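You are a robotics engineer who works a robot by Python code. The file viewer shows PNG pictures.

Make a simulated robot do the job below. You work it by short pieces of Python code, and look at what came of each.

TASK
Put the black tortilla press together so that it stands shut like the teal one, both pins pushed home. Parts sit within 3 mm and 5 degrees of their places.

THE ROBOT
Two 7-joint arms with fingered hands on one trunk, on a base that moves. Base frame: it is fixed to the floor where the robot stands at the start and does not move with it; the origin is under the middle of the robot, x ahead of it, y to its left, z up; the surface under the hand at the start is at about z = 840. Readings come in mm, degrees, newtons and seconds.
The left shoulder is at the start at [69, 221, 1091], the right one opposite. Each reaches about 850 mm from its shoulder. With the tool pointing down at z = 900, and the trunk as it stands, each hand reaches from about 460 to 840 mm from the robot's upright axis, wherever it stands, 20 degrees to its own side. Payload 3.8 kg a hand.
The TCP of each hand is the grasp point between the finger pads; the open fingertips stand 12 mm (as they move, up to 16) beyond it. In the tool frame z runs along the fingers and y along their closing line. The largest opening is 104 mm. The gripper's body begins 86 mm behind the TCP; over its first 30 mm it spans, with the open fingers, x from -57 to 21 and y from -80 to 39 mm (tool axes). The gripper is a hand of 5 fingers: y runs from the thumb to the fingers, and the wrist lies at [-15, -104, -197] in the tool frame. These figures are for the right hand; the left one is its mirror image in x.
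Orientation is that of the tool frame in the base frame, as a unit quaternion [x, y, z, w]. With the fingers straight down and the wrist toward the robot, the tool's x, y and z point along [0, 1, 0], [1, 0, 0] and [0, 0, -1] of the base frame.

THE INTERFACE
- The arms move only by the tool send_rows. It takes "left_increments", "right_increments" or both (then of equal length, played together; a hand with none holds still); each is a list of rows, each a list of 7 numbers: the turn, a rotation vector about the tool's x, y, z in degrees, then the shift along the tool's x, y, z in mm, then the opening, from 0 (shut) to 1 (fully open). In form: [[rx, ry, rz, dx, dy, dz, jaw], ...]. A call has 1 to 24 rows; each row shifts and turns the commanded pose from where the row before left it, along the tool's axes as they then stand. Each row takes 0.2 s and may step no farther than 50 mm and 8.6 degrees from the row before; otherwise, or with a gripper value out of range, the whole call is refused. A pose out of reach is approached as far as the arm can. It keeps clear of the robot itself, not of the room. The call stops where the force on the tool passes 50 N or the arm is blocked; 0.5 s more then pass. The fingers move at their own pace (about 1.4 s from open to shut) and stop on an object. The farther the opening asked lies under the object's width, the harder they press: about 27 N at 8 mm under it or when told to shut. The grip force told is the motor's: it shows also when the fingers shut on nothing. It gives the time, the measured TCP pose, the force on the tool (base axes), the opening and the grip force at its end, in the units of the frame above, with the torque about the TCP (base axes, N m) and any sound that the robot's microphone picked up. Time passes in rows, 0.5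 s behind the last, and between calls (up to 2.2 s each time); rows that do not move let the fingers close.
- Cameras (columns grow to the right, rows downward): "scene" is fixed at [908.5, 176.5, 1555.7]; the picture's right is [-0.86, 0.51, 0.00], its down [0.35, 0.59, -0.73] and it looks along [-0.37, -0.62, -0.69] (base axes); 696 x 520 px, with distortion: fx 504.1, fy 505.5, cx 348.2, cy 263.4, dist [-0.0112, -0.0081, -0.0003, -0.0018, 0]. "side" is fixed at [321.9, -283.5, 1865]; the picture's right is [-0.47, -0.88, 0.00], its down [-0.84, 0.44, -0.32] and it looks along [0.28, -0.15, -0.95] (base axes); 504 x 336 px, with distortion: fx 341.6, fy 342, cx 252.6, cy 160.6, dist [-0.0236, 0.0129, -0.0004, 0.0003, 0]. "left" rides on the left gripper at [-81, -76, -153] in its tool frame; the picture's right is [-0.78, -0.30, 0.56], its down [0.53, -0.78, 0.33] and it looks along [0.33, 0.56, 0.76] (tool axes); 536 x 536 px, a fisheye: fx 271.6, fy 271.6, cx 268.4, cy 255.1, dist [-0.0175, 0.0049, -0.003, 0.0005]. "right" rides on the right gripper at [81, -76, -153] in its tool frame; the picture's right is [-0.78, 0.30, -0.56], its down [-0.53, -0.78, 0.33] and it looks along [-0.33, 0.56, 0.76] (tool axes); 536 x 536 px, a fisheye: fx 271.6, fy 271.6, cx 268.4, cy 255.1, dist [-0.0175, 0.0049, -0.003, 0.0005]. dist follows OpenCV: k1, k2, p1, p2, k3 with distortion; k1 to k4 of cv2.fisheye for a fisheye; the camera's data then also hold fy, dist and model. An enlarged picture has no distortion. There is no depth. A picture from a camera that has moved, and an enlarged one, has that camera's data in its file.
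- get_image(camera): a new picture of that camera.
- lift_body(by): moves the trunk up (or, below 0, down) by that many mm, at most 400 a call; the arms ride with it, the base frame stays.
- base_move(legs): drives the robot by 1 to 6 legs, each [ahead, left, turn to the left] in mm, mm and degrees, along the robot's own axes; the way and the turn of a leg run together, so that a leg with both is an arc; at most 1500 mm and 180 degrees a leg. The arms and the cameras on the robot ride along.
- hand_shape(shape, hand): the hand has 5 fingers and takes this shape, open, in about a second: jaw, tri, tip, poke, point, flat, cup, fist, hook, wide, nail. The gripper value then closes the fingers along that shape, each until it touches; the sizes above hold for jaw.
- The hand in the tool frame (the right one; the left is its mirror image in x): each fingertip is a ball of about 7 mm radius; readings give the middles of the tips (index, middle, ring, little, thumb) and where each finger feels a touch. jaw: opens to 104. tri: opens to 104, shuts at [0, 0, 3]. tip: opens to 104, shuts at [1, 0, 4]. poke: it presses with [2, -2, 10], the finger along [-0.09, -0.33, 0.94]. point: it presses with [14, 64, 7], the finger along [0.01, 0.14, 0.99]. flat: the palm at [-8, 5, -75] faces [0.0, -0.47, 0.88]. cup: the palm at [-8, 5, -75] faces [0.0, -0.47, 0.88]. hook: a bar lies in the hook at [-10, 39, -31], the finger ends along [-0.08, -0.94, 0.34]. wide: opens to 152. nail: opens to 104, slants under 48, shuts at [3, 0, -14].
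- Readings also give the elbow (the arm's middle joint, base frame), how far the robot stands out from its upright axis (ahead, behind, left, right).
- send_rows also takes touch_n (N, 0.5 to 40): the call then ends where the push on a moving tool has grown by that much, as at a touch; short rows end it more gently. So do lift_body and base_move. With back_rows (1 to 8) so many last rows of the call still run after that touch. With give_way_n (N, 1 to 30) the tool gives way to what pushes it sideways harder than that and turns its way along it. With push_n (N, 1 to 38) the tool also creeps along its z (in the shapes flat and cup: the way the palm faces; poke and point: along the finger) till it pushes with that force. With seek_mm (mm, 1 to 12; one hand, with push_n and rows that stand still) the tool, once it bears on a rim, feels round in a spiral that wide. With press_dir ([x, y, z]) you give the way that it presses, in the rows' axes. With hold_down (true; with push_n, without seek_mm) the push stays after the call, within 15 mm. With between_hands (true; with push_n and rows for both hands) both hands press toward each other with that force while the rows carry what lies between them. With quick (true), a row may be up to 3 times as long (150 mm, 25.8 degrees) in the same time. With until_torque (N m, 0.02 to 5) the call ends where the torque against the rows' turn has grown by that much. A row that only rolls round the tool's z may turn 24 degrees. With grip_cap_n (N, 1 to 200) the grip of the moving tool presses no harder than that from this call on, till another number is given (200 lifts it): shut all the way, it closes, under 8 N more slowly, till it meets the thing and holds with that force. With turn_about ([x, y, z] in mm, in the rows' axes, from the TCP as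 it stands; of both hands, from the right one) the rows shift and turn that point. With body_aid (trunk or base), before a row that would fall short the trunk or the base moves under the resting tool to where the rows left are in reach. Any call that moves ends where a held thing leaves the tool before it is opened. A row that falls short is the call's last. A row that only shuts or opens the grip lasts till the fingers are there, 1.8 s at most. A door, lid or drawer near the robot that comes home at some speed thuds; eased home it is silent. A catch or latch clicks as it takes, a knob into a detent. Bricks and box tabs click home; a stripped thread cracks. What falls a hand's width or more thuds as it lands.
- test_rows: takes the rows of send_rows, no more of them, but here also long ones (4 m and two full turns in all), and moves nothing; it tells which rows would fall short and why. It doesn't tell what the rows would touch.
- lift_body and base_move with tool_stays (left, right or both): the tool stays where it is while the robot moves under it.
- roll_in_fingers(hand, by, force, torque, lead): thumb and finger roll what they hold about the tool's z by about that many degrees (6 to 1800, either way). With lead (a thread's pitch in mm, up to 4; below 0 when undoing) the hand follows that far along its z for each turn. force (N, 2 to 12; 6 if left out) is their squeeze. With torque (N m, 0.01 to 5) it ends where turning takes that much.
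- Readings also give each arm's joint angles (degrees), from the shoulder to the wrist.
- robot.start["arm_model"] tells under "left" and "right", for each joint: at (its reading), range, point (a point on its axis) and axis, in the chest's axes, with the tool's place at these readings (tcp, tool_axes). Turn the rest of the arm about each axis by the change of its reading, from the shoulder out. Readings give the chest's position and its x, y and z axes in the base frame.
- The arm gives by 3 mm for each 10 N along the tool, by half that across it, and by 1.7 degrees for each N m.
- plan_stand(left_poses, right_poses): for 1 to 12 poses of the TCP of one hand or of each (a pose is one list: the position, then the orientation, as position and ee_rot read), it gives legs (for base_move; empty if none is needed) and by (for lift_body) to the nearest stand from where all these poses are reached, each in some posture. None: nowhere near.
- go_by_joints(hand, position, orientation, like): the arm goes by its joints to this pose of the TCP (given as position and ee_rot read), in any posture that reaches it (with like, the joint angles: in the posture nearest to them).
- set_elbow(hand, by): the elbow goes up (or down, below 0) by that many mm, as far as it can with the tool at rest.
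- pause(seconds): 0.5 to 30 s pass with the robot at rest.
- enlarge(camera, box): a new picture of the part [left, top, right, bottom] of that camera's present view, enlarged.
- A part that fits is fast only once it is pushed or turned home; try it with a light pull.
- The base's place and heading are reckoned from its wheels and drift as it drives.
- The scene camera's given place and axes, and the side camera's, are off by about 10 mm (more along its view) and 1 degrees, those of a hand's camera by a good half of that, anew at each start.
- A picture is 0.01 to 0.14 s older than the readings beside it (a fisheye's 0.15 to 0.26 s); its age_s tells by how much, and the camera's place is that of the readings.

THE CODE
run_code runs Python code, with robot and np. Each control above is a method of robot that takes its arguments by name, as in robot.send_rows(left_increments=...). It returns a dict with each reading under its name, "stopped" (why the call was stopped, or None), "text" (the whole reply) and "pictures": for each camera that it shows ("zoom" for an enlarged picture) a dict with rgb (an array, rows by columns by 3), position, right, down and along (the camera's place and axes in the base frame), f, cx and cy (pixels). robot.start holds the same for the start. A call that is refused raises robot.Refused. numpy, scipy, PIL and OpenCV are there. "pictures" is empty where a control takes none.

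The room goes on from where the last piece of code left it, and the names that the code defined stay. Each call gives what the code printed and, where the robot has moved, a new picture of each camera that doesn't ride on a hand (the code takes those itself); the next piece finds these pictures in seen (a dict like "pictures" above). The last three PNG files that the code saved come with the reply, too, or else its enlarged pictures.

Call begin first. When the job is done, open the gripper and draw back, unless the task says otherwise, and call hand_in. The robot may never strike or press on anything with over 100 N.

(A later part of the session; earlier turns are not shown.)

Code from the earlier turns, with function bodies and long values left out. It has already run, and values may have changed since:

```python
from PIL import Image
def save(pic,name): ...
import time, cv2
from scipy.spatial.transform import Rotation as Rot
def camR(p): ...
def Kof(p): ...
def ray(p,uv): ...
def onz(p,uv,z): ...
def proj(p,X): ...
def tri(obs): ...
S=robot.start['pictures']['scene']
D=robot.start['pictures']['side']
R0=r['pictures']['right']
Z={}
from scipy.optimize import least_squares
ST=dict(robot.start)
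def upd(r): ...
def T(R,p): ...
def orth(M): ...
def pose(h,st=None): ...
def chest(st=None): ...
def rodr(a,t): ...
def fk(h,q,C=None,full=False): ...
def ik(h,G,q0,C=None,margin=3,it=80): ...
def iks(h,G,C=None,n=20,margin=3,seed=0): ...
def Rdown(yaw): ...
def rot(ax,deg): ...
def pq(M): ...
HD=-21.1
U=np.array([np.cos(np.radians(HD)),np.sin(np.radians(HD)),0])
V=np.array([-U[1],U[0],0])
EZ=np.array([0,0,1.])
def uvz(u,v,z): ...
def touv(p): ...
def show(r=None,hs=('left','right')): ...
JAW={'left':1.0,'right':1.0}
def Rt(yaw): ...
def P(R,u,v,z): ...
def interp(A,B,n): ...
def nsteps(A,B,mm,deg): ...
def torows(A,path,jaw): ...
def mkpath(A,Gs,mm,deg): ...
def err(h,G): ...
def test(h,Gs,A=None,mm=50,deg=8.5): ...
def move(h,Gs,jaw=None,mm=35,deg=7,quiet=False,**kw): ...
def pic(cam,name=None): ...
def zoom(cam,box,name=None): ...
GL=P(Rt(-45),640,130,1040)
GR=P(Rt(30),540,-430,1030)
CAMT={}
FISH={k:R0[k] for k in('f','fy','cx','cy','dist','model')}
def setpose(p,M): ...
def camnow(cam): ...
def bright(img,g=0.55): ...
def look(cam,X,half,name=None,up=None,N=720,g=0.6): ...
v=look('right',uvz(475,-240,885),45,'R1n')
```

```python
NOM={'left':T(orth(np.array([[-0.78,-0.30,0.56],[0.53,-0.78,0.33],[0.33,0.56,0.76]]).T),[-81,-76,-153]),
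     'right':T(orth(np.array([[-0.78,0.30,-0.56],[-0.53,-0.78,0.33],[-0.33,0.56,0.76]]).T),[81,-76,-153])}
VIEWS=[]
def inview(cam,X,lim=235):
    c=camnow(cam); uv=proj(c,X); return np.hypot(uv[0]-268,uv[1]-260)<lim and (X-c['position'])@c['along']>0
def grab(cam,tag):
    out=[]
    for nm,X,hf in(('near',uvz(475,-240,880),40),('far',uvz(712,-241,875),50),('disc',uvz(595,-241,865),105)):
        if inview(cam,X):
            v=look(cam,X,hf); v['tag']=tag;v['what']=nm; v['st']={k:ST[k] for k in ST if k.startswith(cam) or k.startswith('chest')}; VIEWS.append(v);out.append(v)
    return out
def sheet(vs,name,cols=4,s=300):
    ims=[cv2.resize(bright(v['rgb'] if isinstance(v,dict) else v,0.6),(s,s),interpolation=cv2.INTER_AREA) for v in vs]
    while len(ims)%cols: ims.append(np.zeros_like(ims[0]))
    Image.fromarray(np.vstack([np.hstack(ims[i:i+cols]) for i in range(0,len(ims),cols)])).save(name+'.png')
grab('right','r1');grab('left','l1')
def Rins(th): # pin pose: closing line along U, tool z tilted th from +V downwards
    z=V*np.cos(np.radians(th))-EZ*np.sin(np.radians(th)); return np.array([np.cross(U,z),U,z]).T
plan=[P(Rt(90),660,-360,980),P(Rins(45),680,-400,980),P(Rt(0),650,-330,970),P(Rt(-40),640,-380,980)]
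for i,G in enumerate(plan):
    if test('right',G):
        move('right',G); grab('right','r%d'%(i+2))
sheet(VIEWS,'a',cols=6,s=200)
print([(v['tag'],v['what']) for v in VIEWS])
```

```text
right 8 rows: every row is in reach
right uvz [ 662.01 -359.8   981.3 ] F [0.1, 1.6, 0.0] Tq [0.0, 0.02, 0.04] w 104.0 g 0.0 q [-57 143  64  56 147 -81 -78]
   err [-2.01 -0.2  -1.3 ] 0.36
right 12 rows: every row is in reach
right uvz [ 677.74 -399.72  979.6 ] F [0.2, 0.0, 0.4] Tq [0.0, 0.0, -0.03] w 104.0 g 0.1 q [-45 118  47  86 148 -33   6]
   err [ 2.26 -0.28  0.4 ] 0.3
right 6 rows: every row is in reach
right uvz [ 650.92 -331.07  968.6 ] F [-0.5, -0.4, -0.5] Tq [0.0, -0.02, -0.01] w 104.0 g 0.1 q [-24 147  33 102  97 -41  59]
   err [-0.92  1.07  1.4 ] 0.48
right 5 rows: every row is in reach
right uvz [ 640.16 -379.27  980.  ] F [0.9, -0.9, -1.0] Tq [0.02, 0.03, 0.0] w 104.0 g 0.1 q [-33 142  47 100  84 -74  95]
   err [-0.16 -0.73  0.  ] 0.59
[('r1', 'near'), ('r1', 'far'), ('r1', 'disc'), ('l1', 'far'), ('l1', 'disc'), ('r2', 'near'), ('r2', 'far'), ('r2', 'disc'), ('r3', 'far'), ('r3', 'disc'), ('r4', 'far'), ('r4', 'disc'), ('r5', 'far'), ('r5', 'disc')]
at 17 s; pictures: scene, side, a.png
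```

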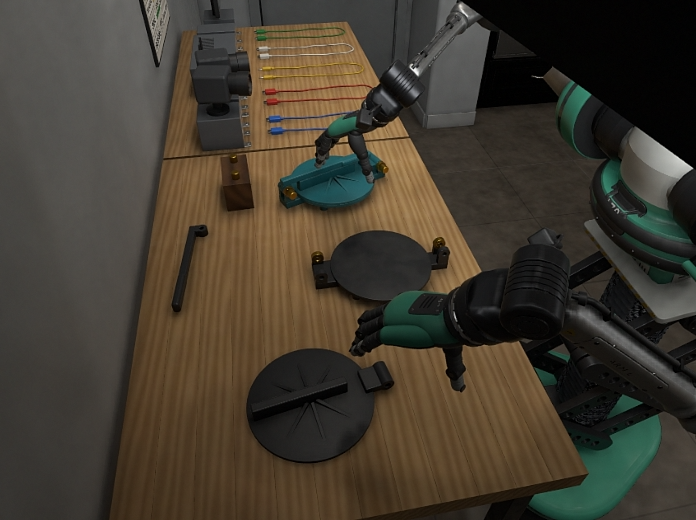

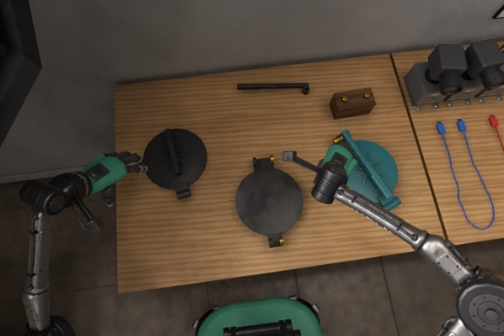

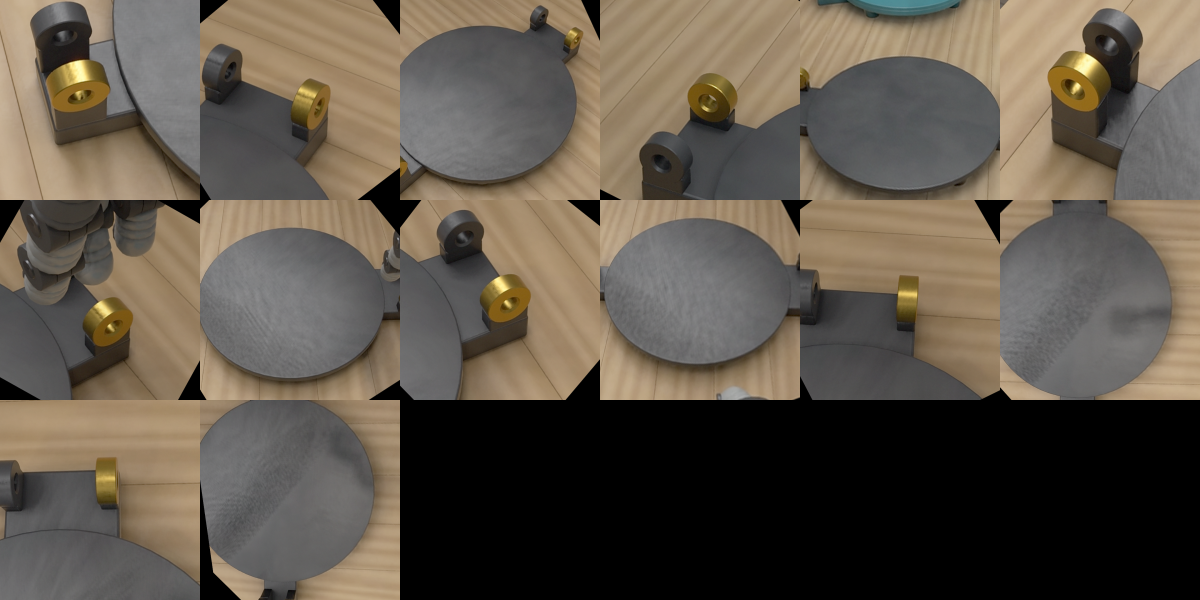

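```python
def grab(cam,tag):
    out=[]
    for nm,X,hf in(('near',uvz(472,-230,880),42),('far',uvz(712,-228,875),52),('disc',uvz(592,-228,865),115)):
        if inview(cam,X,245):
            v=look(cam,X,hf); v['tag']=tag;v['what']=nm; v['st']={k:ST[k] for k in ST if k.startswith(cam) or k.startswith('chest')}; VIEWS.append(v);out.append(v)
    return out
n0=len(VIEWS)
plan=[P(Rt(0),520,-330,980),P(Rins(45),520,-370,970),P(Rt(75),560,-330,1000)]
for i,G in enumerate(plan):
    if test('right',G):
        move('right',G); grab('right','r%d'%(i+6))
G=P(Rt(30),520,-560,1040)
if test('right',G): move('right',G)
def RinsL(th):
    z=-V*np.cos(np.radians(th))-EZ*np.sin(np.radians(th)); return np.array([np.cross(U,z),U,z]).T
plan=[P(Rt(-90),660,-70,980),P(RinsL(45),680,-60,980),P(Rt(-10),620,-100,980),P(RinsL(45),520,-70,970),P(Rt(-75),560,-100,1000)]
for i,G in enumerate(plan):
    if test('left',G):
        move('left',G); grab('left','l%d'%(i+2))
sheet(VIEWS[n0:],'a',cols=6,s=200)
print([(v['tag'],v['what']) for v in VIEWS[n0:]])
```

```text
right 5 rows: every row is in reach
right uvz [ 519.06 -330.18  981.7 ] F [-0.7, -0.4, -1.5] Tq [-0.01, -0.02, -0.03] w 104.0 g 0.0 q [-24 120  50 131  80 -66  70]
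   err [ 0.94  0.18 -1.7 ] 0.42
right 6 rows: every row is in reach
right uvz [ 520.74 -368.97  969.6 ] F [0.3, 0.8, -0.2] Tq [-0.02, 0.01, 0.02] w 104.0 g 0.1 q [-27  82  42 126 103 -42  40]
   err [-0.74 -1.03  0.4 ] 0.34
right 11 rows: every row is in reach
right uvz [ 560.08 -330.64 1000.2 ] F [-0.2, -0.3, -0.8] Tq [0.0, 0.01, 0.0] w 104.0 g 0.2 q [-38 123  57  98 137 -62 -47]
   err [-0.08  0.64 -0.2 ] 0.59
right 6 rows: every row is in reach
right uvz [ 519.09 -559.97 1039.5 ] F [0.2, 0.0, -0.3] Tq [0.02, 0.0, 0.01] w 104.0 g 0.0 q [-13  88  50 103 105 -79 -16]
   err [ 0.91 -0.03  0.5 ] 0.53
left 6 rows: every row is in reach
left uvz [660.29 -71.17 979.3 ] F [-0.4, 0.0, 1.0] Tq [0.0, -0.02, -0.01] w 103.5 g 0.1 q [ 92  23 -53  61  95 -92 -52]
   err [-0.29  1.17  0.7 ] 0.62
left 12 rows: every row is in reach
left uvz [679.25 -60.85 981.2 ] F [0.0, -0.1, 0.0] Tq [-0.02, -0.03, 0.02] w 103.5 g 0.1 q [ 72  46 -47  97  74 -55  55]
   err [ 0.75  0.85 -1.2 ] 0.63
left 6 rows: every row is in reach
left uvz [ 621.27 -100.05  977.6 ] F [0.0, -0.2, -0.6] Tq [0.04, 0.01, 0.0] w 103.5 g 0.1 q [ 93  33 -66 103  56 -89  52]
   err [-1.27  0.05  2.4 ] 0.5
left 6 rows: every row is in reach
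left uvz [520.45 -70.14 971.2 ] F [1.0, 0.3, -0.5] Tq [0.03, 0.02, -0.01] w 103.5 g 0.0 q [ 62  70 -46 134  68 -50  79]
   err [-0.45  0.14 -1.2 ] 0.34
left 11 rows: every row is in reach
left uvz [558.33 -99.15 999.7 ] F [0.3, 0.5, 0.3] Tq [-0.03, 0.0, 0.01] w 103.5 g 0.1 q [ 88  38 -54 100  94 -83 -17]
   err [ 1.67 -0.85  0.3 ] 0.36
[('r6', 'near'), ('r6', 'far'), ('r6', 'disc'), ('r7', 'near'), ('r7', 'far'), ('r7', 'disc'), ('r8', 'near'), ('r8', 'far'), ('r8', 'disc'), ('l2', 'near'), ('l2', 'far'), ('l2', 'disc'), ('l3', 'far'), ('l3', 'disc'), ('l4', 'far'), ('l4', 'disc'), ('l5', 'near'), ('l5', 'far'), ('l5', 'disc'), ('l6', 'near'), ('l6', 'far'), ('l6', 'disc')]
at 38 s; pictures: scene, side, a.png
```

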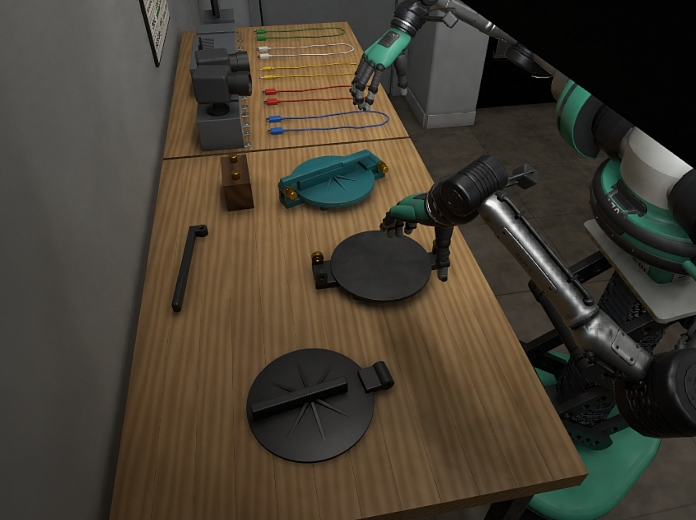

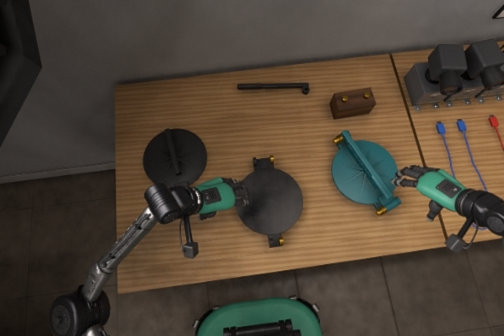

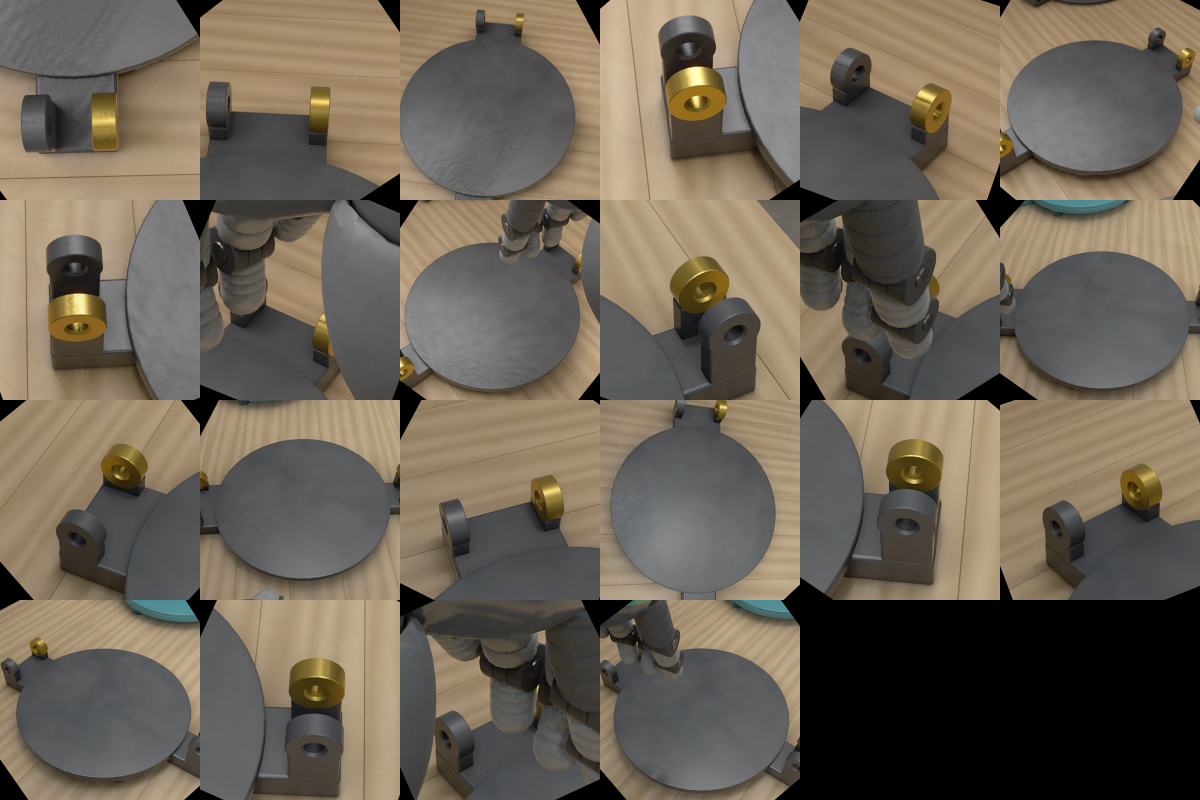

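```python
from scipy import ndimage as ndi
def ratio(img):
    f=cv2.GaussianBlur(img.astype(np.float32),(0,0),1.0); return (f[...,2]+1)/(f[...,0]+1)
def biggest(m,k=5):
    m=cv2.morphologyEx(m.astype(np.uint8),cv2.MORPH_OPEN,np.ones((k,k),np.uint8))
    l,n=ndi.label(m)
    if n==0: return m>0
    return l==(1+np.argmax(ndi.sum(m,l,range(1,n+1))))
def brassmask(v,thr=0.33):
    f=cv2.GaussianBlur(v['rgb'].astype(np.float32),(0,0),1.0)
    m=(ratio(v['rgb'])<thr)&(f[...,0]>25)
    m=cv2.morphologyEx(m.astype(np.uint8),cv2.MORPH_CLOSE,np.ones((9,9),np.uint8))
    return biggest(m)
def discmask(v):
    m=(ratio(v['rgb'])>0.8)&(v['rgb'].sum(2)>0)
    return biggest(ndi.binary_fill_holes(m))
ims=[]
for v in VIEWS:
    v['mask']=discmask(v) if v['what']=='disc' else brassmask(v)
    im=v['rgb'].copy(); cs,_=cv2.findContours(v['mask'].astype(np.uint8),cv2.RETR_EXTERNAL,cv2.CHAIN_APPROX_NONE); cv2.drawContours(im,cs,-1,(255,0,0),3)
    cv2.putText(im,v['tag']+v['what'],(10,60),0,2,(255,255,255),4);ims.append(im)
sheet(ims,'a',cols=8,s=160)
v=VIEWS[0];print(ratio(v['rgb'])[[600,380,290,600],[100,240,340,680]])
```

```text
[0.57 0.11 0.11 0.93]
at 38 s; pictures: a.png
```

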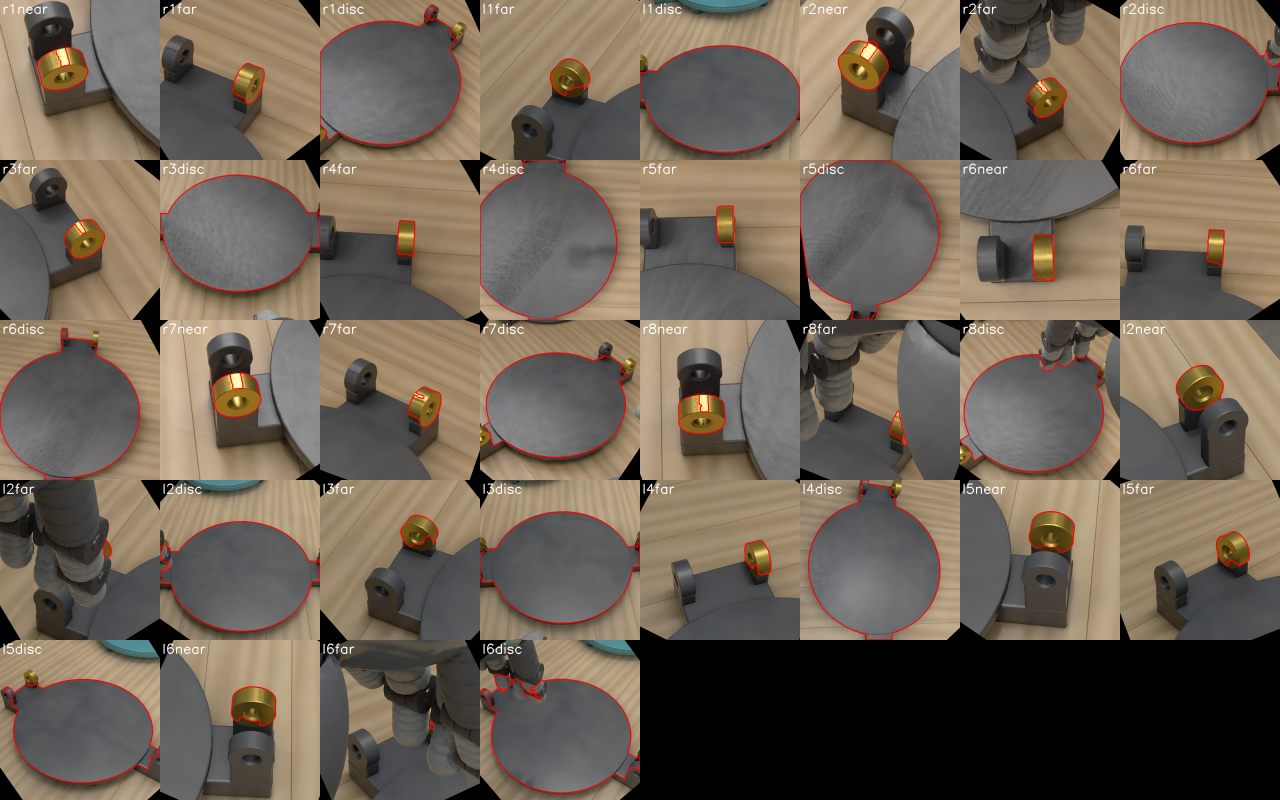

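```python
def dT(x): return T(Rot.from_rotvec(np.radians(x[3:6])).as_matrix(),x[:3])
HE={'left':np.zeros(6),'right':np.zeros(6)}
def rawpose(v): 
    z=v['raw']; return T(camR(z),z['position'])
def vpose(v,he=None,ex=None):
    he=HE.get(v['cam'],np.zeros(6)) if he is None else he
    M=rawpose(v)@dT(he)
    if ex is not None: M=M@dT(ex)
    return M@T(v['Rrel'],np.zeros(3))
def pj(M,v,X):
    c=(X-M[:3,3])@M[:3,:3]; return c[...,:2]/c[...,2:]*v['f']+v['cx']
def bp(M,v,uv):
    d=np.c_[(np.array(uv,float).reshape(-1,2)-v['cx'])/v['f'],np.ones(len(np.array(uv).reshape(-1,2)))]@M[:3,:3].T; return d/np.linalg.norm(d,axis=1)[:,None]
def frame(u,v,yaw,z=0): return T(rot(EZ,HD+yaw),uvz(u,v,z))
def xf(M,X): return np.array(X,float)@M[:3,:3].T+M[:3,3]
TH=np.linspace(0,2*np.pi,90,endpoint=False)
def circY(x,y,z,r,th=TH): return np.c_[x+r*np.cos(th),y+0*th,z+r*np.sin(th)]
def circZ(x,y,z,r,th=TH): return np.c_[x+r*np.cos(th),y+r*np.sin(th),z+0*th]
ANG=np.radians(np.arange(0,360,15));NN=np.c_[np.cos(ANG),np.sin(ANG)]
use=[v for v in VIEWS if (v['tag'],v['what']) not in[('r8','far'),('l2','far'),('l6','far')]]
for v in use:
    cs,_=cv2.findContours(v['mask'].astype(np.uint8),cv2.RETR_EXTERNAL,cv2.CHAIN_APPROX_NONE); c=max(cs,key=len)[:,0,:].astype(float)
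    if v['what']=='disc':
        c=c[(c.min(1)>3)&(c.max(1)<716)][::25]; M=vpose(v);d=bp(M,v,c);X=touv(M[:3,3]+d*((866-M[2,3])/d[:,2])[:,None])
        ok=(np.abs(X[:,1]+226)>40)&(np.abs(np.hypot(X[:,0]-588,X[:,1]+226)-90)<14); v['pts']=c[ok]
    else:
        s=(c@NN.T).max(0)+0.5; ok=NN[:,1]<(0.3 if v['cam']=='left' else 0.75); v['sup']=(NN[ok],s[ok])
tags=sorted({v['tag'] for v in use})
names=['u','v','yaw','zt','Rd','xf','zf','yf','xn','zn','yn','Re','t']
x0=np.r_[588,-226,0,866,90,120,878,-30,-115,890,-20,12,8,np.zeros(12),np.zeros(6*len(tags))]
def res(x,free=True,ret=False):
    g=dict(zip(names,x));B=frame(g['u'],g['v'],g['yaw']);out=[];info=[]
    for v in use:
        i=tags.index(v['tag']); M=vpose(v,x[13:19] if v['cam']=='left' else x[19:25],x[25+6*i:31+6*i])
        if v['what']=='disc':
            d=bp(M,v,v['pts']);X=M[:3,3]+d*((g['zt']-M[2,3])/d[:,2])[:,None]
            r=(np.linalg.norm(X[:,:2]-B[:2,3],axis=1)-g['Rd'])*0.5
        else:
            k=v['what'][0]; C=np.r_[circY(g['x'+k],g['y'+k],g['z'+k],g['Re']),circY(g['x'+k],g['y'+k]+g['t'],g['z'+k],g['Re'])];X=xf(B,C)
            n,s=v['sup']; r=((pj(M,v,X)@n.T).max(0)-s)*np.linalg.norm(X[0]-M[:3,3])/v['f']
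        out.append(r/0.15);info.append((v['tag'],v['what'],np.median(np.abs(r)).round(2)))
    if ret: return info
    return np.concatenate(out+[x[13:25]/np.tile([6,6,6,.6,.6,.6],2),x[25:]/np.tile([.4,.4,.4,.08,.08,.08],len(tags))])
t0=time.time()
o=least_squares(res,x0,loss='soft_l1',max_nfev=40);x=o.x
print(time.time()-t0,dict(zip(names,x.round(2))));print('HE',x[13:19],x[19:25]);print(np.c_[x[25:].reshape(-1,6)],tags);print(res(x,ret=True))
print('sd',np.sqrt(np.diag(np.linalg.inv(o.jac.T@o.jac)))[:25])
```

```text
37.78352904319763 {'u': np.float64(593.89), 'v': np.float64(-225.29), 'yaw': np.float64(0.6), 'zt': np.float64(858.54), 'Rd': np.float64(99.54), 'xf': np.float64(122.64), 'zf': np.float64(869.8), 'yf': np.float64(-31.46), 'xn': np.float64(-122.29), 'zn': np.float64(879.62), 'yn': np.float64(-18.89), 'Re': np.float64(11.76), 't': np.float64(9.7)}
HE [-6.18  2.45  2.81  0.45 -0.07  0.25] [ 3.94  0.58  4.9  -0.19  0.4  -1.01]
[[-0.29  0.61  0.06 -0.1  -0.09  0.01]
 [ 1.26 -0.44  1.2   0.01  0.12  0.06]
 [ 0.48  0.11 -0.49  0.21  0.    0.08]
 [-1.   -1.31 -0.21  0.05  0.19 -0.9 ]
 [ 0.21  0.14 -0.45  0.01 -0.09  0.06]
 [-0.41  0.12  0.91 -0.14 -0.02 -0.44]
 [-0.33 -0.32  1.    0.04 -0.24 -0.13]
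 [-0.25  1.17 -0.12 -0.04  0.35  0.09]
 [-0.08  0.01 -0.29  0.18 -0.03 -0.36]
 [-0.18 -0.46 -0.26  0.14 -0.14 -0.02]
 [ 0.01  2.   -1.4  -0.04 -0.1  -0.01]
 [ 0.84 -5.94  2.34 -0.71  0.65  1.19]
 [ 0.48  2.28 -0.21  0.06  0.   -0.04]
 [ 0.04 -0.27  1.75 -0.24  0.3   0.13]] ['l1', 'l2', 'l3', 'l4', 'l5', 'l6', 'r1', 'r2', 'r3', 'r4', 'r5', 'r6', 'r7', 'r8']
[('r1', 'near', np.float64(0.17)), ('r1', 'far', np.float64(0.14)), ('r1', 'disc', np.float64(0.06)), ('l1', 'far', np.float64(0.05)), ('l1', 'disc', np.float64(0.07)), ('r2', 'near', np.float64(0.16)), ('r2', 'far', np.float64(0.19)), ('r2', 'disc', np.float64(0.06)), ('r3', 'far', np.float64(0.11)), ('r3', 'disc', np.float64(0.07)), ('r4', 'far', np.float64(0.1)), ('r4', 'disc', np.float64(0.05)), ('r5', 'far', np.float64(0.11)), ('r5', 'disc', np.float64(0.07)), ('r6', 'near', np.float64(0.15)), ('r6', 'far', np.float64(0.05)), ('r6', 'disc', np.float64(0.04)), ('r7', 'near', np.float64(0.19)), ('r7', 'far', np.float64(0.19)), ('r7', 'disc', np.float64(0.06)), ('r8', 'near', np.float64(0.11)), ('r8', 'disc', np.float64(0.06)), ('l2', 'near', np.float64(0.05)), ('l2', 'disc', np.float64(0.06)), ('l3', 'far', np.float64(0.09)), ('l3', 'disc', np.float64(0.09)), ('l4', 'far', np.float64(0.11)), ('l4', 'disc', np.float64(0.09)), ('l5', 'near', np.float64(0.06)), ('l5', 'far', np.float64(0.1)), ('l5', 'disc', np.float64(0.06)), ('l6', 'near', np.float64(0.03)), ('l6', 'disc', np.float64(0.04))]
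sd [0.49 0.43 0.21 0.79 0.21 0.3  0.79 0.39 0.26 0.8  0.4  0.04 0.07 0.62 0.58 1.17 0.07 0.08 0.1  0.66 0.6  1.01 0.09 0.13 0.1 ]
at 38 s; pictures: none, as the robot has not moved
```

```python
def draw(v,curves,M=None,g=0.6,col=(255,0,0),img=None):
    M=vpose(v) if M is None else M; im=bright(v['rgb'],g).copy() if img is None else img
    for C in curves:
        uv=pj(M,v,np.array(C,float)); 
        if len(uv)==1: cv2.circle(im,tuple(np.round(uv[0]*16).astype(int)),48,col,1,cv2.LINE_AA,4)
        else: cv2.polylines(im,[np.round(uv*16).astype(np.int32)],len(uv)!=2,col,1,cv2.LINE_AA,4)
    return im
def tile(ims,name,cols=2,s=None):
    if s: ims=[cv2.resize(i,(s,s),interpolation=cv2.INTER_AREA) for i in ims]
    ims=list(ims)
    while len(ims)%cols: ims.append(np.zeros_like(ims[0]))
    Image.fromarray(np.vstack([np.hstack(ims[i:i+cols]) for i in range(0,len(ims),cols)])).save(name+'.png')
HE['left']=x[13:19].copy();HE['right']=x[19:25].copy();g=dict(zip(names,x))
def basecurves(g):
    B=frame(g['u'],g['v'],g['yaw']);cs=[circZ(0,0,g['zt'],g['Rd'])]
    for k in 'fn':
        for y in(g['y'+k],g['y'+k]+g['t'],-g['y'+k],-g['y'+k]-g['t']): cs+=[circY(g['x'+k],y,g['z'+k],g['Re']),circY(g['x'+k],y,g['z'+k],5.2)]
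    return [xf(B,c) for c in cs]
gv=lambda t,w:[v for v in VIEWS if v['tag']==t and v['what']==w][0]
tile([draw(gv(*k),basecurves(g)) for k in[('r6','near'),('r6','far'),('r6','disc'),('r7','near'),('r7','far'),('r7','disc')]],'a',3,480)
for t in tags:
    vs=[v for v in VIEWS if v['tag']==t];v=vs[0]
    E=np.linalg.inv(NOM[v['cam']])@np.linalg.inv(v['tcp'])@rawpose(v);print(t,E[:3,3],np.degrees(Rot.from_matrix(E[:3,:3]).as_rotvec()),[(w['raw']['age_s'],round(w['raw']['f'])) for w in vs], np.abs(rawpose(vs[0])-rawpose(vs[-1])).max())
```

```text
l1 [ 0.78  0.71 -0.55] [-0.14 -0.16 -0.02] [(0.181, 1415), (0.181, 292)] 0.0
l2 [ 1.16  2.13 -1.18] [ 0.1  -0.27  0.02] [(0.171, 1172), (0.171, 1634), (0.171, 579)] 0.0
l3 [-0.98  0.89  0.49] [-0.08 -0.14  0.03] [(0.171, 1336), (0.171, 260)] 0.0
l4 [-0.88  1.3  -1.27] [-0.13  0.09  0.16] [(0.18, 1113), (0.18, 182)] 0.0
l5 [-0.3  -0.09 -1.58] [ 0.06 -0.03  0.06] [(0.17, 1219), (0.17, 1757), (0.17, 641)] 0.0
l6 [ 1.68  1.39 -1.54] [-0.08 -0.12  0.03] [(0.173, 1417), (0.173, 1800), (0.173, 687)] 0.0
r1 [-0.02  0.47  0.38] [-0.04  0.14  0.2 ] [(0.168, 1002), (0.168, 1754), (0.168, 587)] 0.0
r2 [-1.73  0.51 -0.77] [-0.01 -0.05 -0.11] [(0.174, 1131), (0.174, 1615), (0.174, 614)] 0.0
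r3 [2.1  0.18 0.18] [-0.03  0.05  0.04] [(0.174, 1399), (0.174, 264)] 0.0
r4 [ 0.53 -0.07 -1.4 ] [ 0.01  0.1  -0.16] [(0.199, 1068), (0.199, 219)] 0.0
r5 [ 0.79 -0.29  0.34] [-0.   -0.02  0.15] [(0.191, 591), (0.191, 259)] 0.0
r6 [0.3  0.08 0.87] [-0.14  0.04 -0.07] [(0.201, 788), (0.201, 1322), (0.201, 427)] 0.0
r7 [ 1.5  -1.3   0.29] [-0.03 -0.01 -0.04] [(0.175, 1189), (0.175, 1748), (0.175, 628)] 0.0
r8 [-0.83  0.72 -1.31] [-0.02  0.14 -0.02] [(0.193, 1344), (0.193, 1718), (0.193, 661)] 0.0
at 38 s; pictures: a.png
```

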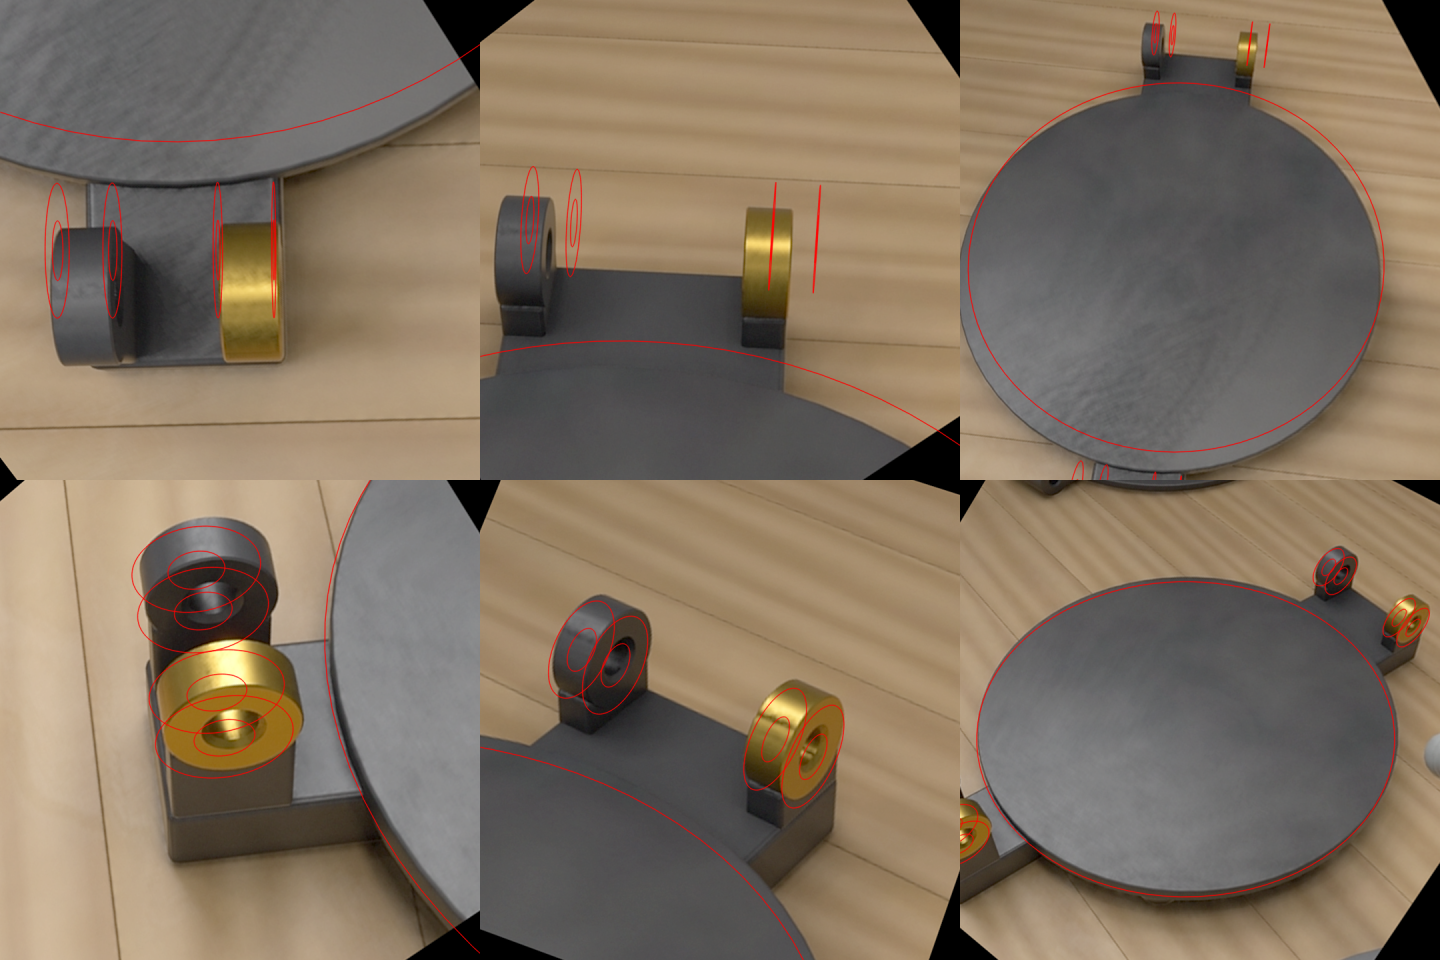

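```python
for v in use:
    if v['what']=='disc':
        cs,_=cv2.findContours(v['mask'].astype(np.uint8),cv2.RETR_EXTERNAL,cv2.CHAIN_APPROX_NONE); c=max(cs,key=len)[:,0,:].astype(float)
        c=c[(c.min(1)>3)&(c.max(1)<716)][::25]; M=vpose(v);d=bp(M,v,c);X=touv(M[:3,3]+d*((859-M[2,3])/d[:,2])[:,None])
        rr=X[:,:2]-[594,-225]; cam=touv(M[:3,3])[:2]; away=((X[:,:2]-cam)*rr).sum(1)>0
        ok=(np.abs(X[:,1]+225)>42)&(np.abs(np.hypot(*rr.T)-99.5)<10)&away; v['pts']=c[ok]
def rob(r,c=1.): return np.sign(r)*c*np.sqrt(np.log1p((r/c)**2))
def res(x,ret=False,ps=.5,pa=.1):
    g=dict(zip(names,x));B=frame(g['u'],g['v'],g['yaw']);out=[];info=[];own=[]
    for v in use:
        i=tags.index(v['tag']); M=vpose(v,x[13:19] if v['cam']=='left' else x[19:25],x[25+6*i:31+6*i])
        if v['what']=='disc':
            d=bp(M,v,v['pts']);X=M[:3,3]+d*((g['zt']-M[2,3])/d[:,2])[:,None]
            r=(np.linalg.norm(X[:,:2]-B[:2,3],axis=1)-g['Rd'])*0.7
        else:
            k=v['what'][0]; C=np.r_[circY(g['x'+k],g['y'+k],g['z'+k],g['Re']),circY(g['x'+k],g['y'+k]+g['t'],g['z'+k],g['Re'])];X=xf(B,C)
            n,s=v['sup']; r=((pj(M,v,X)@n.T).max(0)-s)*np.linalg.norm(X[0]-M[:3,3])/v['f']
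        out.append(rob(r/0.4,2));info.append((v['tag'],v['what'],float(np.median(np.abs(r)).round(2))));own+=[i]*len(r)
    if ret==1: return info
    if ret==2: return own
    return np.concatenate(out+[x[13:25]/np.tile([6,6,6,.6,.6,.6],2),x[25:]/np.tile([ps,ps,ps,pa,pa,pa],len(tags))])
own=res(x,2);n=len(res(x));Sp=np.zeros((n,len(x)));Sp[:len(own),:25]=1
for j,i in enumerate(own): Sp[j,25+6*i:31+6*i]=1
Sp[len(own):,13:]=np.eye(len(x)-13)
from scipy.optimize._numdiff import approx_derivative,group_columns
grp=group_columns(Sp)
jac=lambda x:approx_derivative(res,x,method='2-point',abs_step=1e-3,sparsity=(Sp,grp)).toarray()
x1=x.copy();x1[25:]=0
t0=time.time();o=least_squares(res,x1,jac,max_nfev=60,x_scale='jac');x=o.x
print(time.time()-t0,o.cost,n,o.status,{k:round(float(a),2) for k,a in zip(names,x)});print('HE',x[13:19],x[19:25]);print(np.c_[x[25:].reshape(-1,6)],tags);print(res(x,1))
print('sd',np.sqrt(np.diag(np.linalg.inv(o.jac.T@o.jac)))[:25])
```

```text
8.69318675994873 330.5406649068261 842 2 {'u': 592.2, 'v': -225.4, 'yaw': 0.73, 'zt': 860.15, 'Rd': 100.31, 'xf': 124.32, 'zf': 870.48, 'yf': -32.28, 'xn': -122.92, 'zn': 882.33, 'yn': -19.21, 'Re': 11.77, 't': 9.92}
HE [-7.58 -0.47 -1.38  0.05  0.07  0.01] [ 5.08  0.88  1.3  -0.26  0.52 -0.69]
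[[-0.13  0.53  0.14 -0.23 -0.05  0.06]
 [ 0.91 -0.01 -0.05  0.05  0.19  0.11]
 [ 0.13 -0.05  0.64  0.2  -0.05  0.18]
 [-0.87 -0.8  -0.47  0.06 -0.04 -0.32]
 [ 0.23  0.56 -0.68 -0.03 -0.05  0.09]
 [-0.32 -0.23  0.41 -0.04  0.   -0.14]
 [-1.15  0.23  0.19 -0.   -0.3  -0.23]
 [-0.18  0.71 -1.06  0.02  0.06 -0.02]
 [-0.35 -0.2   0.33  0.18 -0.   -0.09]
 [ 0.14 -0.36 -0.83  0.11 -0.11 -0.13]
 [ 0.35  1.37 -0.38 -0.03  0.04 -0.37]
 [ 1.08 -2.67  2.09 -0.21  0.51  0.85]
 [ 0.17  1.17 -1.06 -0.05 -0.19 -0.08]
 [-0.03 -0.25  0.73 -0.03  0.01  0.04]] ['l1', 'l2', 'l3', 'l4', 'l5', 'l6', 'r1', 'r2', 'r3', 'r4', 'r5', 'r6', 'r7', 'r8']
[('r1', 'near', 0.17), ('r1', 'far', 0.13), ('r1', 'disc', 0.05), ('l1', 'far', 0.09), ('l1', 'disc', 0.14), ('r2', 'near', 0.21), ('r2', 'far', 0.22), ('r2', 'disc', 0.14), ('r3', 'far', 0.11), ('r3', 'disc', 0.14), ('r4', 'far', 0.15), ('r4', 'disc', 0.12), ('r5', 'far', 0.26), ('r5', 'disc', 0.23), ('r6', 'near', 0.6), ('r6', 'far', 0.64), ('r6', 'disc', 0.09), ('r7', 'near', 0.31), ('r7', 'far', 0.21), ('r7', 'disc', 0.1), ('r8', 'near', 0.11), ('r8', 'disc', 0.12), ('l2', 'near', 0.09), ('l2', 'disc', 0.06), ('l3', 'far', 0.12), ('l3', 'disc', 0.17), ('l4', 'far', 0.19), ('l4', 'disc', 0.15), ('l5', 'near', 0.14), ('l5', 'far', 0.22), ('l5', 'disc', 0.16), ('l6', 'near', 0.11), ('l6', 'disc', 0.08)]
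sd [0.39 0.34 0.36 0.7  0.2  0.31 0.65 0.78 0.25 0.67 0.77 0.05 0.12 0.65 0.8  0.9  0.1  0.09 0.11 0.52 0.54 0.8  0.08 0.08 0.1 ]
at 38 s; pictures: none, as the robot has not moved
```

```python
v0=gv('l6','near')
for i in range(3):
    r=upd(robot.pause(seconds=0.7)); v=look('left',uvz(472,-230,880),42)
    m=brassmask(v); print(r['t'],r['left_position'],r['left_ee_rot'],v['raw']['position'],v['raw']['along'].round(4).tolist(),r['left_joint angles'])
    M=vpose(v);c=np.array(ndi.center_of_mass(m))[::-1]; print('   ray in cam',(v['Rrel']@np.r_[(c-v['cx'])/v['f'],1]).round(4).tolist())
c=np.array(ndi.center_of_mass(v0['mask']))[::-1]; print('old',v0['raw']['position'],v0['tcp'][:3,3],(v0['Rrel']@np.r_[(c-v0['cx'])/v0['f'],1]).round(4).tolist())
print('FK',fk('left',ST['left_joint angles'])[:3,3])
```

```text
38.8 [486.1, -294.6, 1001.0] [0.998, -0.055, 0.0, -0.001] [ 412.9 -207.2 1153.3] [0.2705, -0.5881, -0.7622] [87.7, 37.7, -54.0, 99.4, 93.5, -83.0, -16.5]
   ray in cam [0.3902, -0.2424, 0.8889]
39.5 [486.1, -294.6, 1000.9] [0.999, -0.054, 0.0, -0.001] [ 412.9 -207.2 1153.3] [0.2705, -0.588, -0.7623] [87.7, 37.7, -54.0, 99.4, 93.5, -83.0, -16.5]
   ray in cam [0.3911, -0.2449, 0.8879]
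40.2 [486.1, -294.6, 1000.9] [0.999, -0.054, 0.0, -0.001] [ 412.9 -207.2 1153.3] [0.2705, -0.588, -0.7623] [87.7, 37.7, -54.0, 99.4, 93.5, -83.0, -16.5]
   ray in cam [0.3907, -0.2439, 0.8883]
old [ 412.7 -206.7 1152.8] [ 485.2 -293.5  999.7] [0.3898, -0.2422, 0.8891]
FK [ 485.65 -294.39 1001.95]
at 40 s; pictures: scene, side, 096_zoom.png, 098_zoom.png, 100_zoom.png
```

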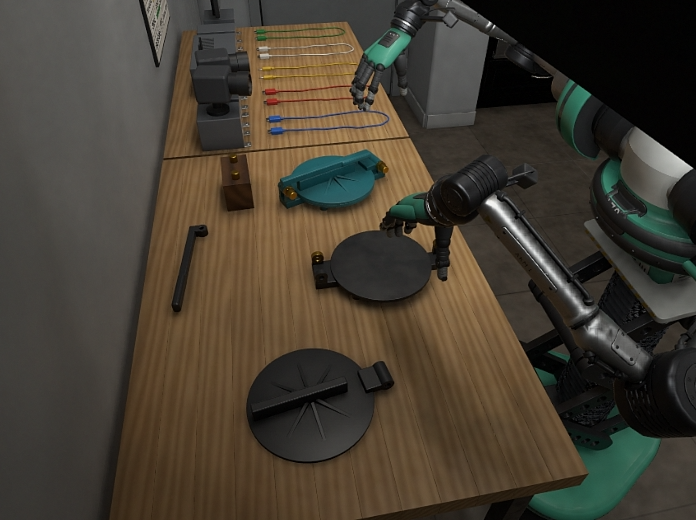

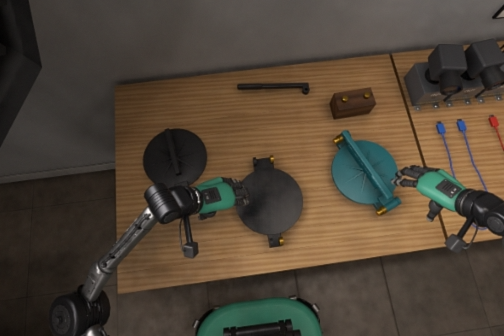

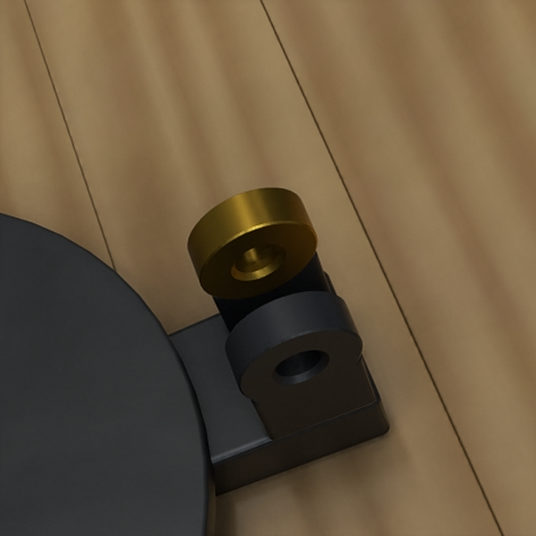

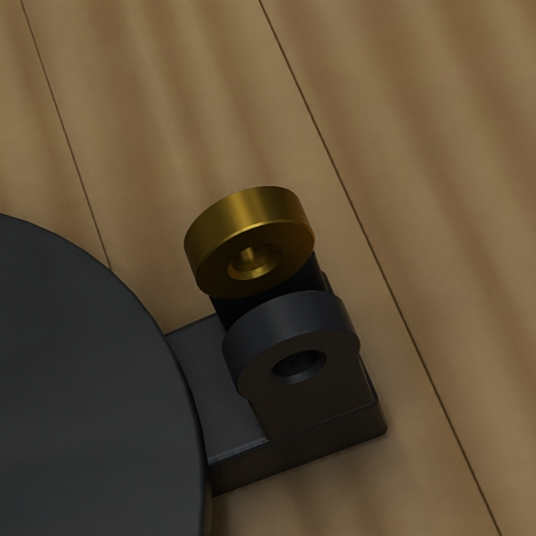

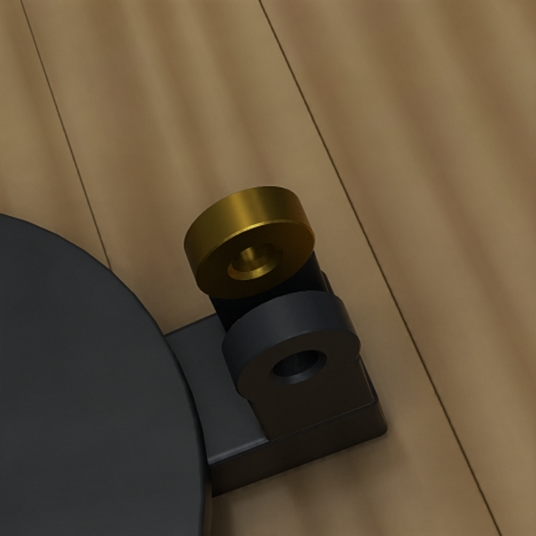

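```python
_res=res
def res(x,ret=False):
    r=_res(x,ret)
    if not ret:
        i=tags.index('r6'); k=len(r)-6*len(tags)+6*i; r[k:k+6]*=0.05
    return r
o=least_squares(res,x,jac,max_nfev=60,x_scale='jac');x=o.x
print(o.cost,{k:round(float(a),2) for k,a in zip(names,x)});print('HE',x[13:19],x[19:25]);print(np.c_[x[25:].reshape(-1,6)],tags)
HE['left']=x[13:19].copy();HE['right']=x[19:25].copy();g=dict(zip(names,x))
tile([draw(gv(*k),basecurves(g)) for k in[('l5','near'),('l3','far'),('r7','near'),('r3','far')]],'a',2,560)
```

```text
199.54788619843515 {'u': 592.66, 'v': -225.91, 'yaw': 0.42, 'zt': 860.1, 'Rd': 100.06, 'xf': 123.88, 'zf': 870.57, 'yf': -31.56, 'xn': -122.58, 'zn': 881.59, 'yn': -19.67, 'Re': 11.8, 't': 9.77}
HE [-7.42 -0.11  0.08  0.19  0.11  0.07] [ 5.74  2.75  2.13 -0.02  0.32 -0.81]
[[-0.12  0.39  0.2  -0.18 -0.09  0.07]
 [ 0.74  0.08  0.17  0.05  0.1   0.13]
 [ 0.36  0.07  0.46  0.15  0.03  0.17]
 [-0.74 -1.05 -0.73  0.09  0.03 -0.37]
 [ 0.24  0.59 -0.56 -0.05 -0.01  0.11]
 [-0.52 -0.08  0.45 -0.05 -0.06 -0.11]
 [-0.96 -0.38  0.79 -0.09 -0.2  -0.1 ]
 [-0.08  0.63 -0.48  0.01  0.13  0.03]
 [ 0.01 -0.47  0.14  0.18  0.04  0.  ]
 [ 0.18 -0.75 -0.43  0.12 -0.05  0.05]
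 [ 0.35  0.7  -0.13 -0.04  0.07 -0.15]
 [ 2.76 -8.08  2.74 -1.09  0.36  1.01]
 [ 0.29  0.68 -0.64 -0.08 -0.06  0.05]
 [ 0.25 -0.37  0.76 -0.09  0.08  0.1 ]] ['l1', 'l2', 'l3', 'l4', 'l5', 'l6', 'r1', 'r2', 'r3', 'r4', 'r5', 'r6', 'r7', 'r8']
at 40 s; pictures: a.png
```

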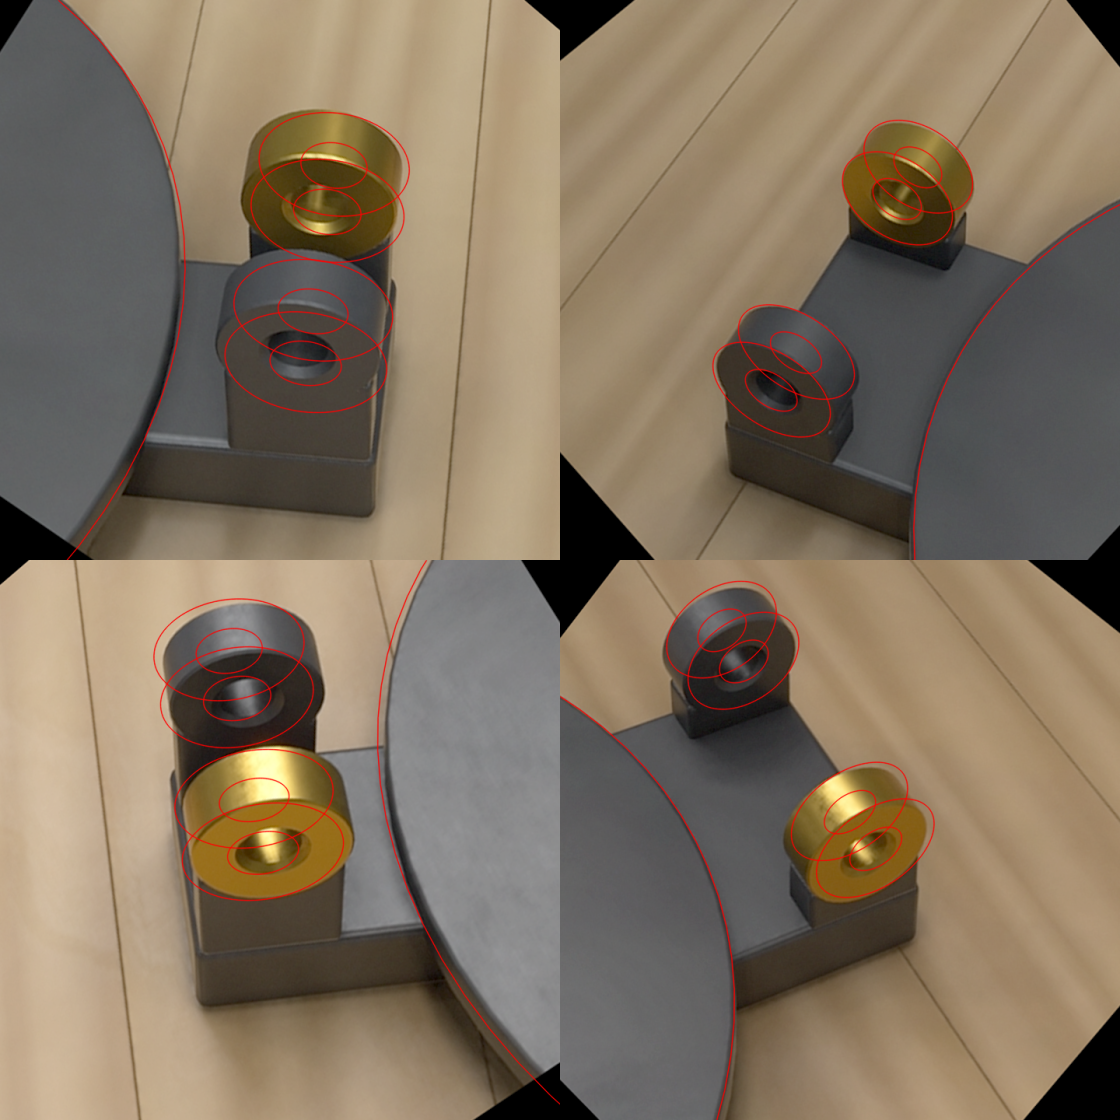

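```python
def settle(t=0.8): return upd(robot.pause(seconds=t))
LV=[]
G=P(Rt(-80),790,170,980)
if test('left',G): move('left',G);settle(); LV.append(look('left',uvz(760,52,850),135,'a'))
G=P(Rt(5),730,170,980)
if test('left',G): move('left',G);settle(); LV.append(look('left',uvz(760,52,850),135,'b'))
```

```text
left 8 rows: left hand would fall short: row 6, 7, 8 (row 6: the arm is stretched; short by 9.0 mm and 0.0 degrees; no clear posture reaches the last pose from here; it does with the base 200.0 mm ahead and 0.0 to the left; with body_aid the robot looks for a place from which the rows are in reach)
left 10 rows: every row is in reach
left uvz [729.1  169.97 979.3 ] F [-0.3, -0.9, 0.4] Tq [0.04, -0.02, 0.02] w 103.5 g 0.0 q [ 91  48 -58  77  60 -78  28]
   err [0.9  0.03 0.7 ] 0.47
at 44 s; pictures: scene, side, b.png
```

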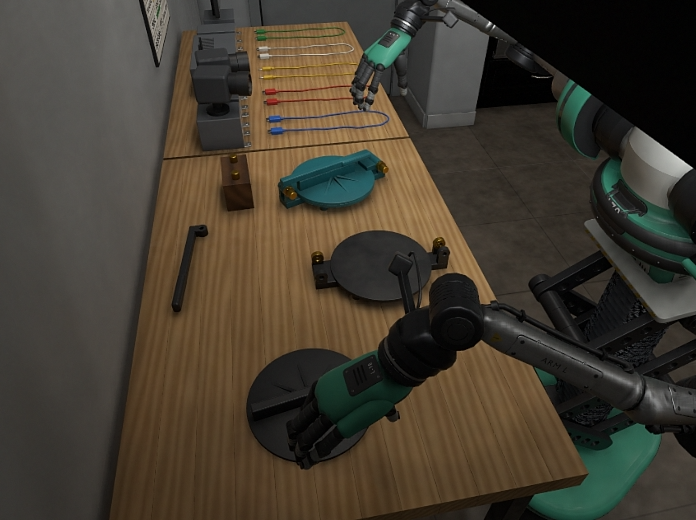

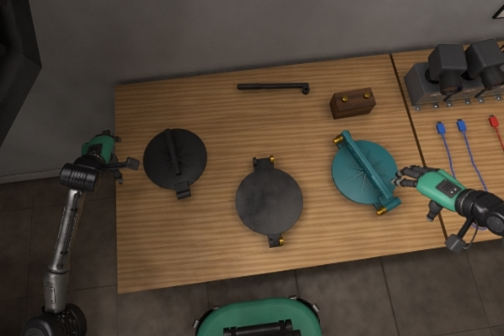

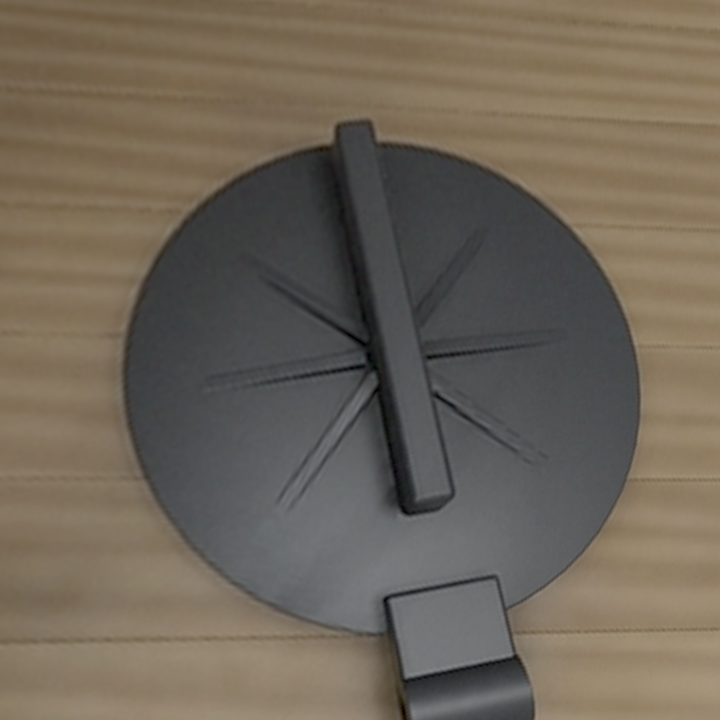

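```python
G=P(Rt(-80),660,200,980)
if test('left',G): move('left',G);settle(); LV.append(look('left',uvz(750,55,850),135,'a'))
G=P(Rt(-115),340,200,980)
if test('left',G): move('left',G);settle(); pic('left','b'); v=look('left',uvz(280,-150,700),350,'c')
```

```text
left 11 rows: every row is in reach
left uvz [659.54 199.94 979.4 ] F [-0.1, -0.3, -0.4] Tq [0.02, 0.02, 0.0] w 103.5 g 0.0 q [  93   44  -49   47   98 -102  -73]
   err [0.46 0.06 0.6 ] 0.69
left 7 rows: every row is in reach
left uvz [340.01 201.62 979.7 ] F [0.0, 0.6, 0.0] Tq [0.03, 0.02, 0.03] w 103.5 g 0.0 q [ 69 106 -47 120 140 -99 -93]
   err [-0.01 -1.62  0.3 ] 0.5
at 52 s; pictures: scene, side, a.png, b.png, c.png
```

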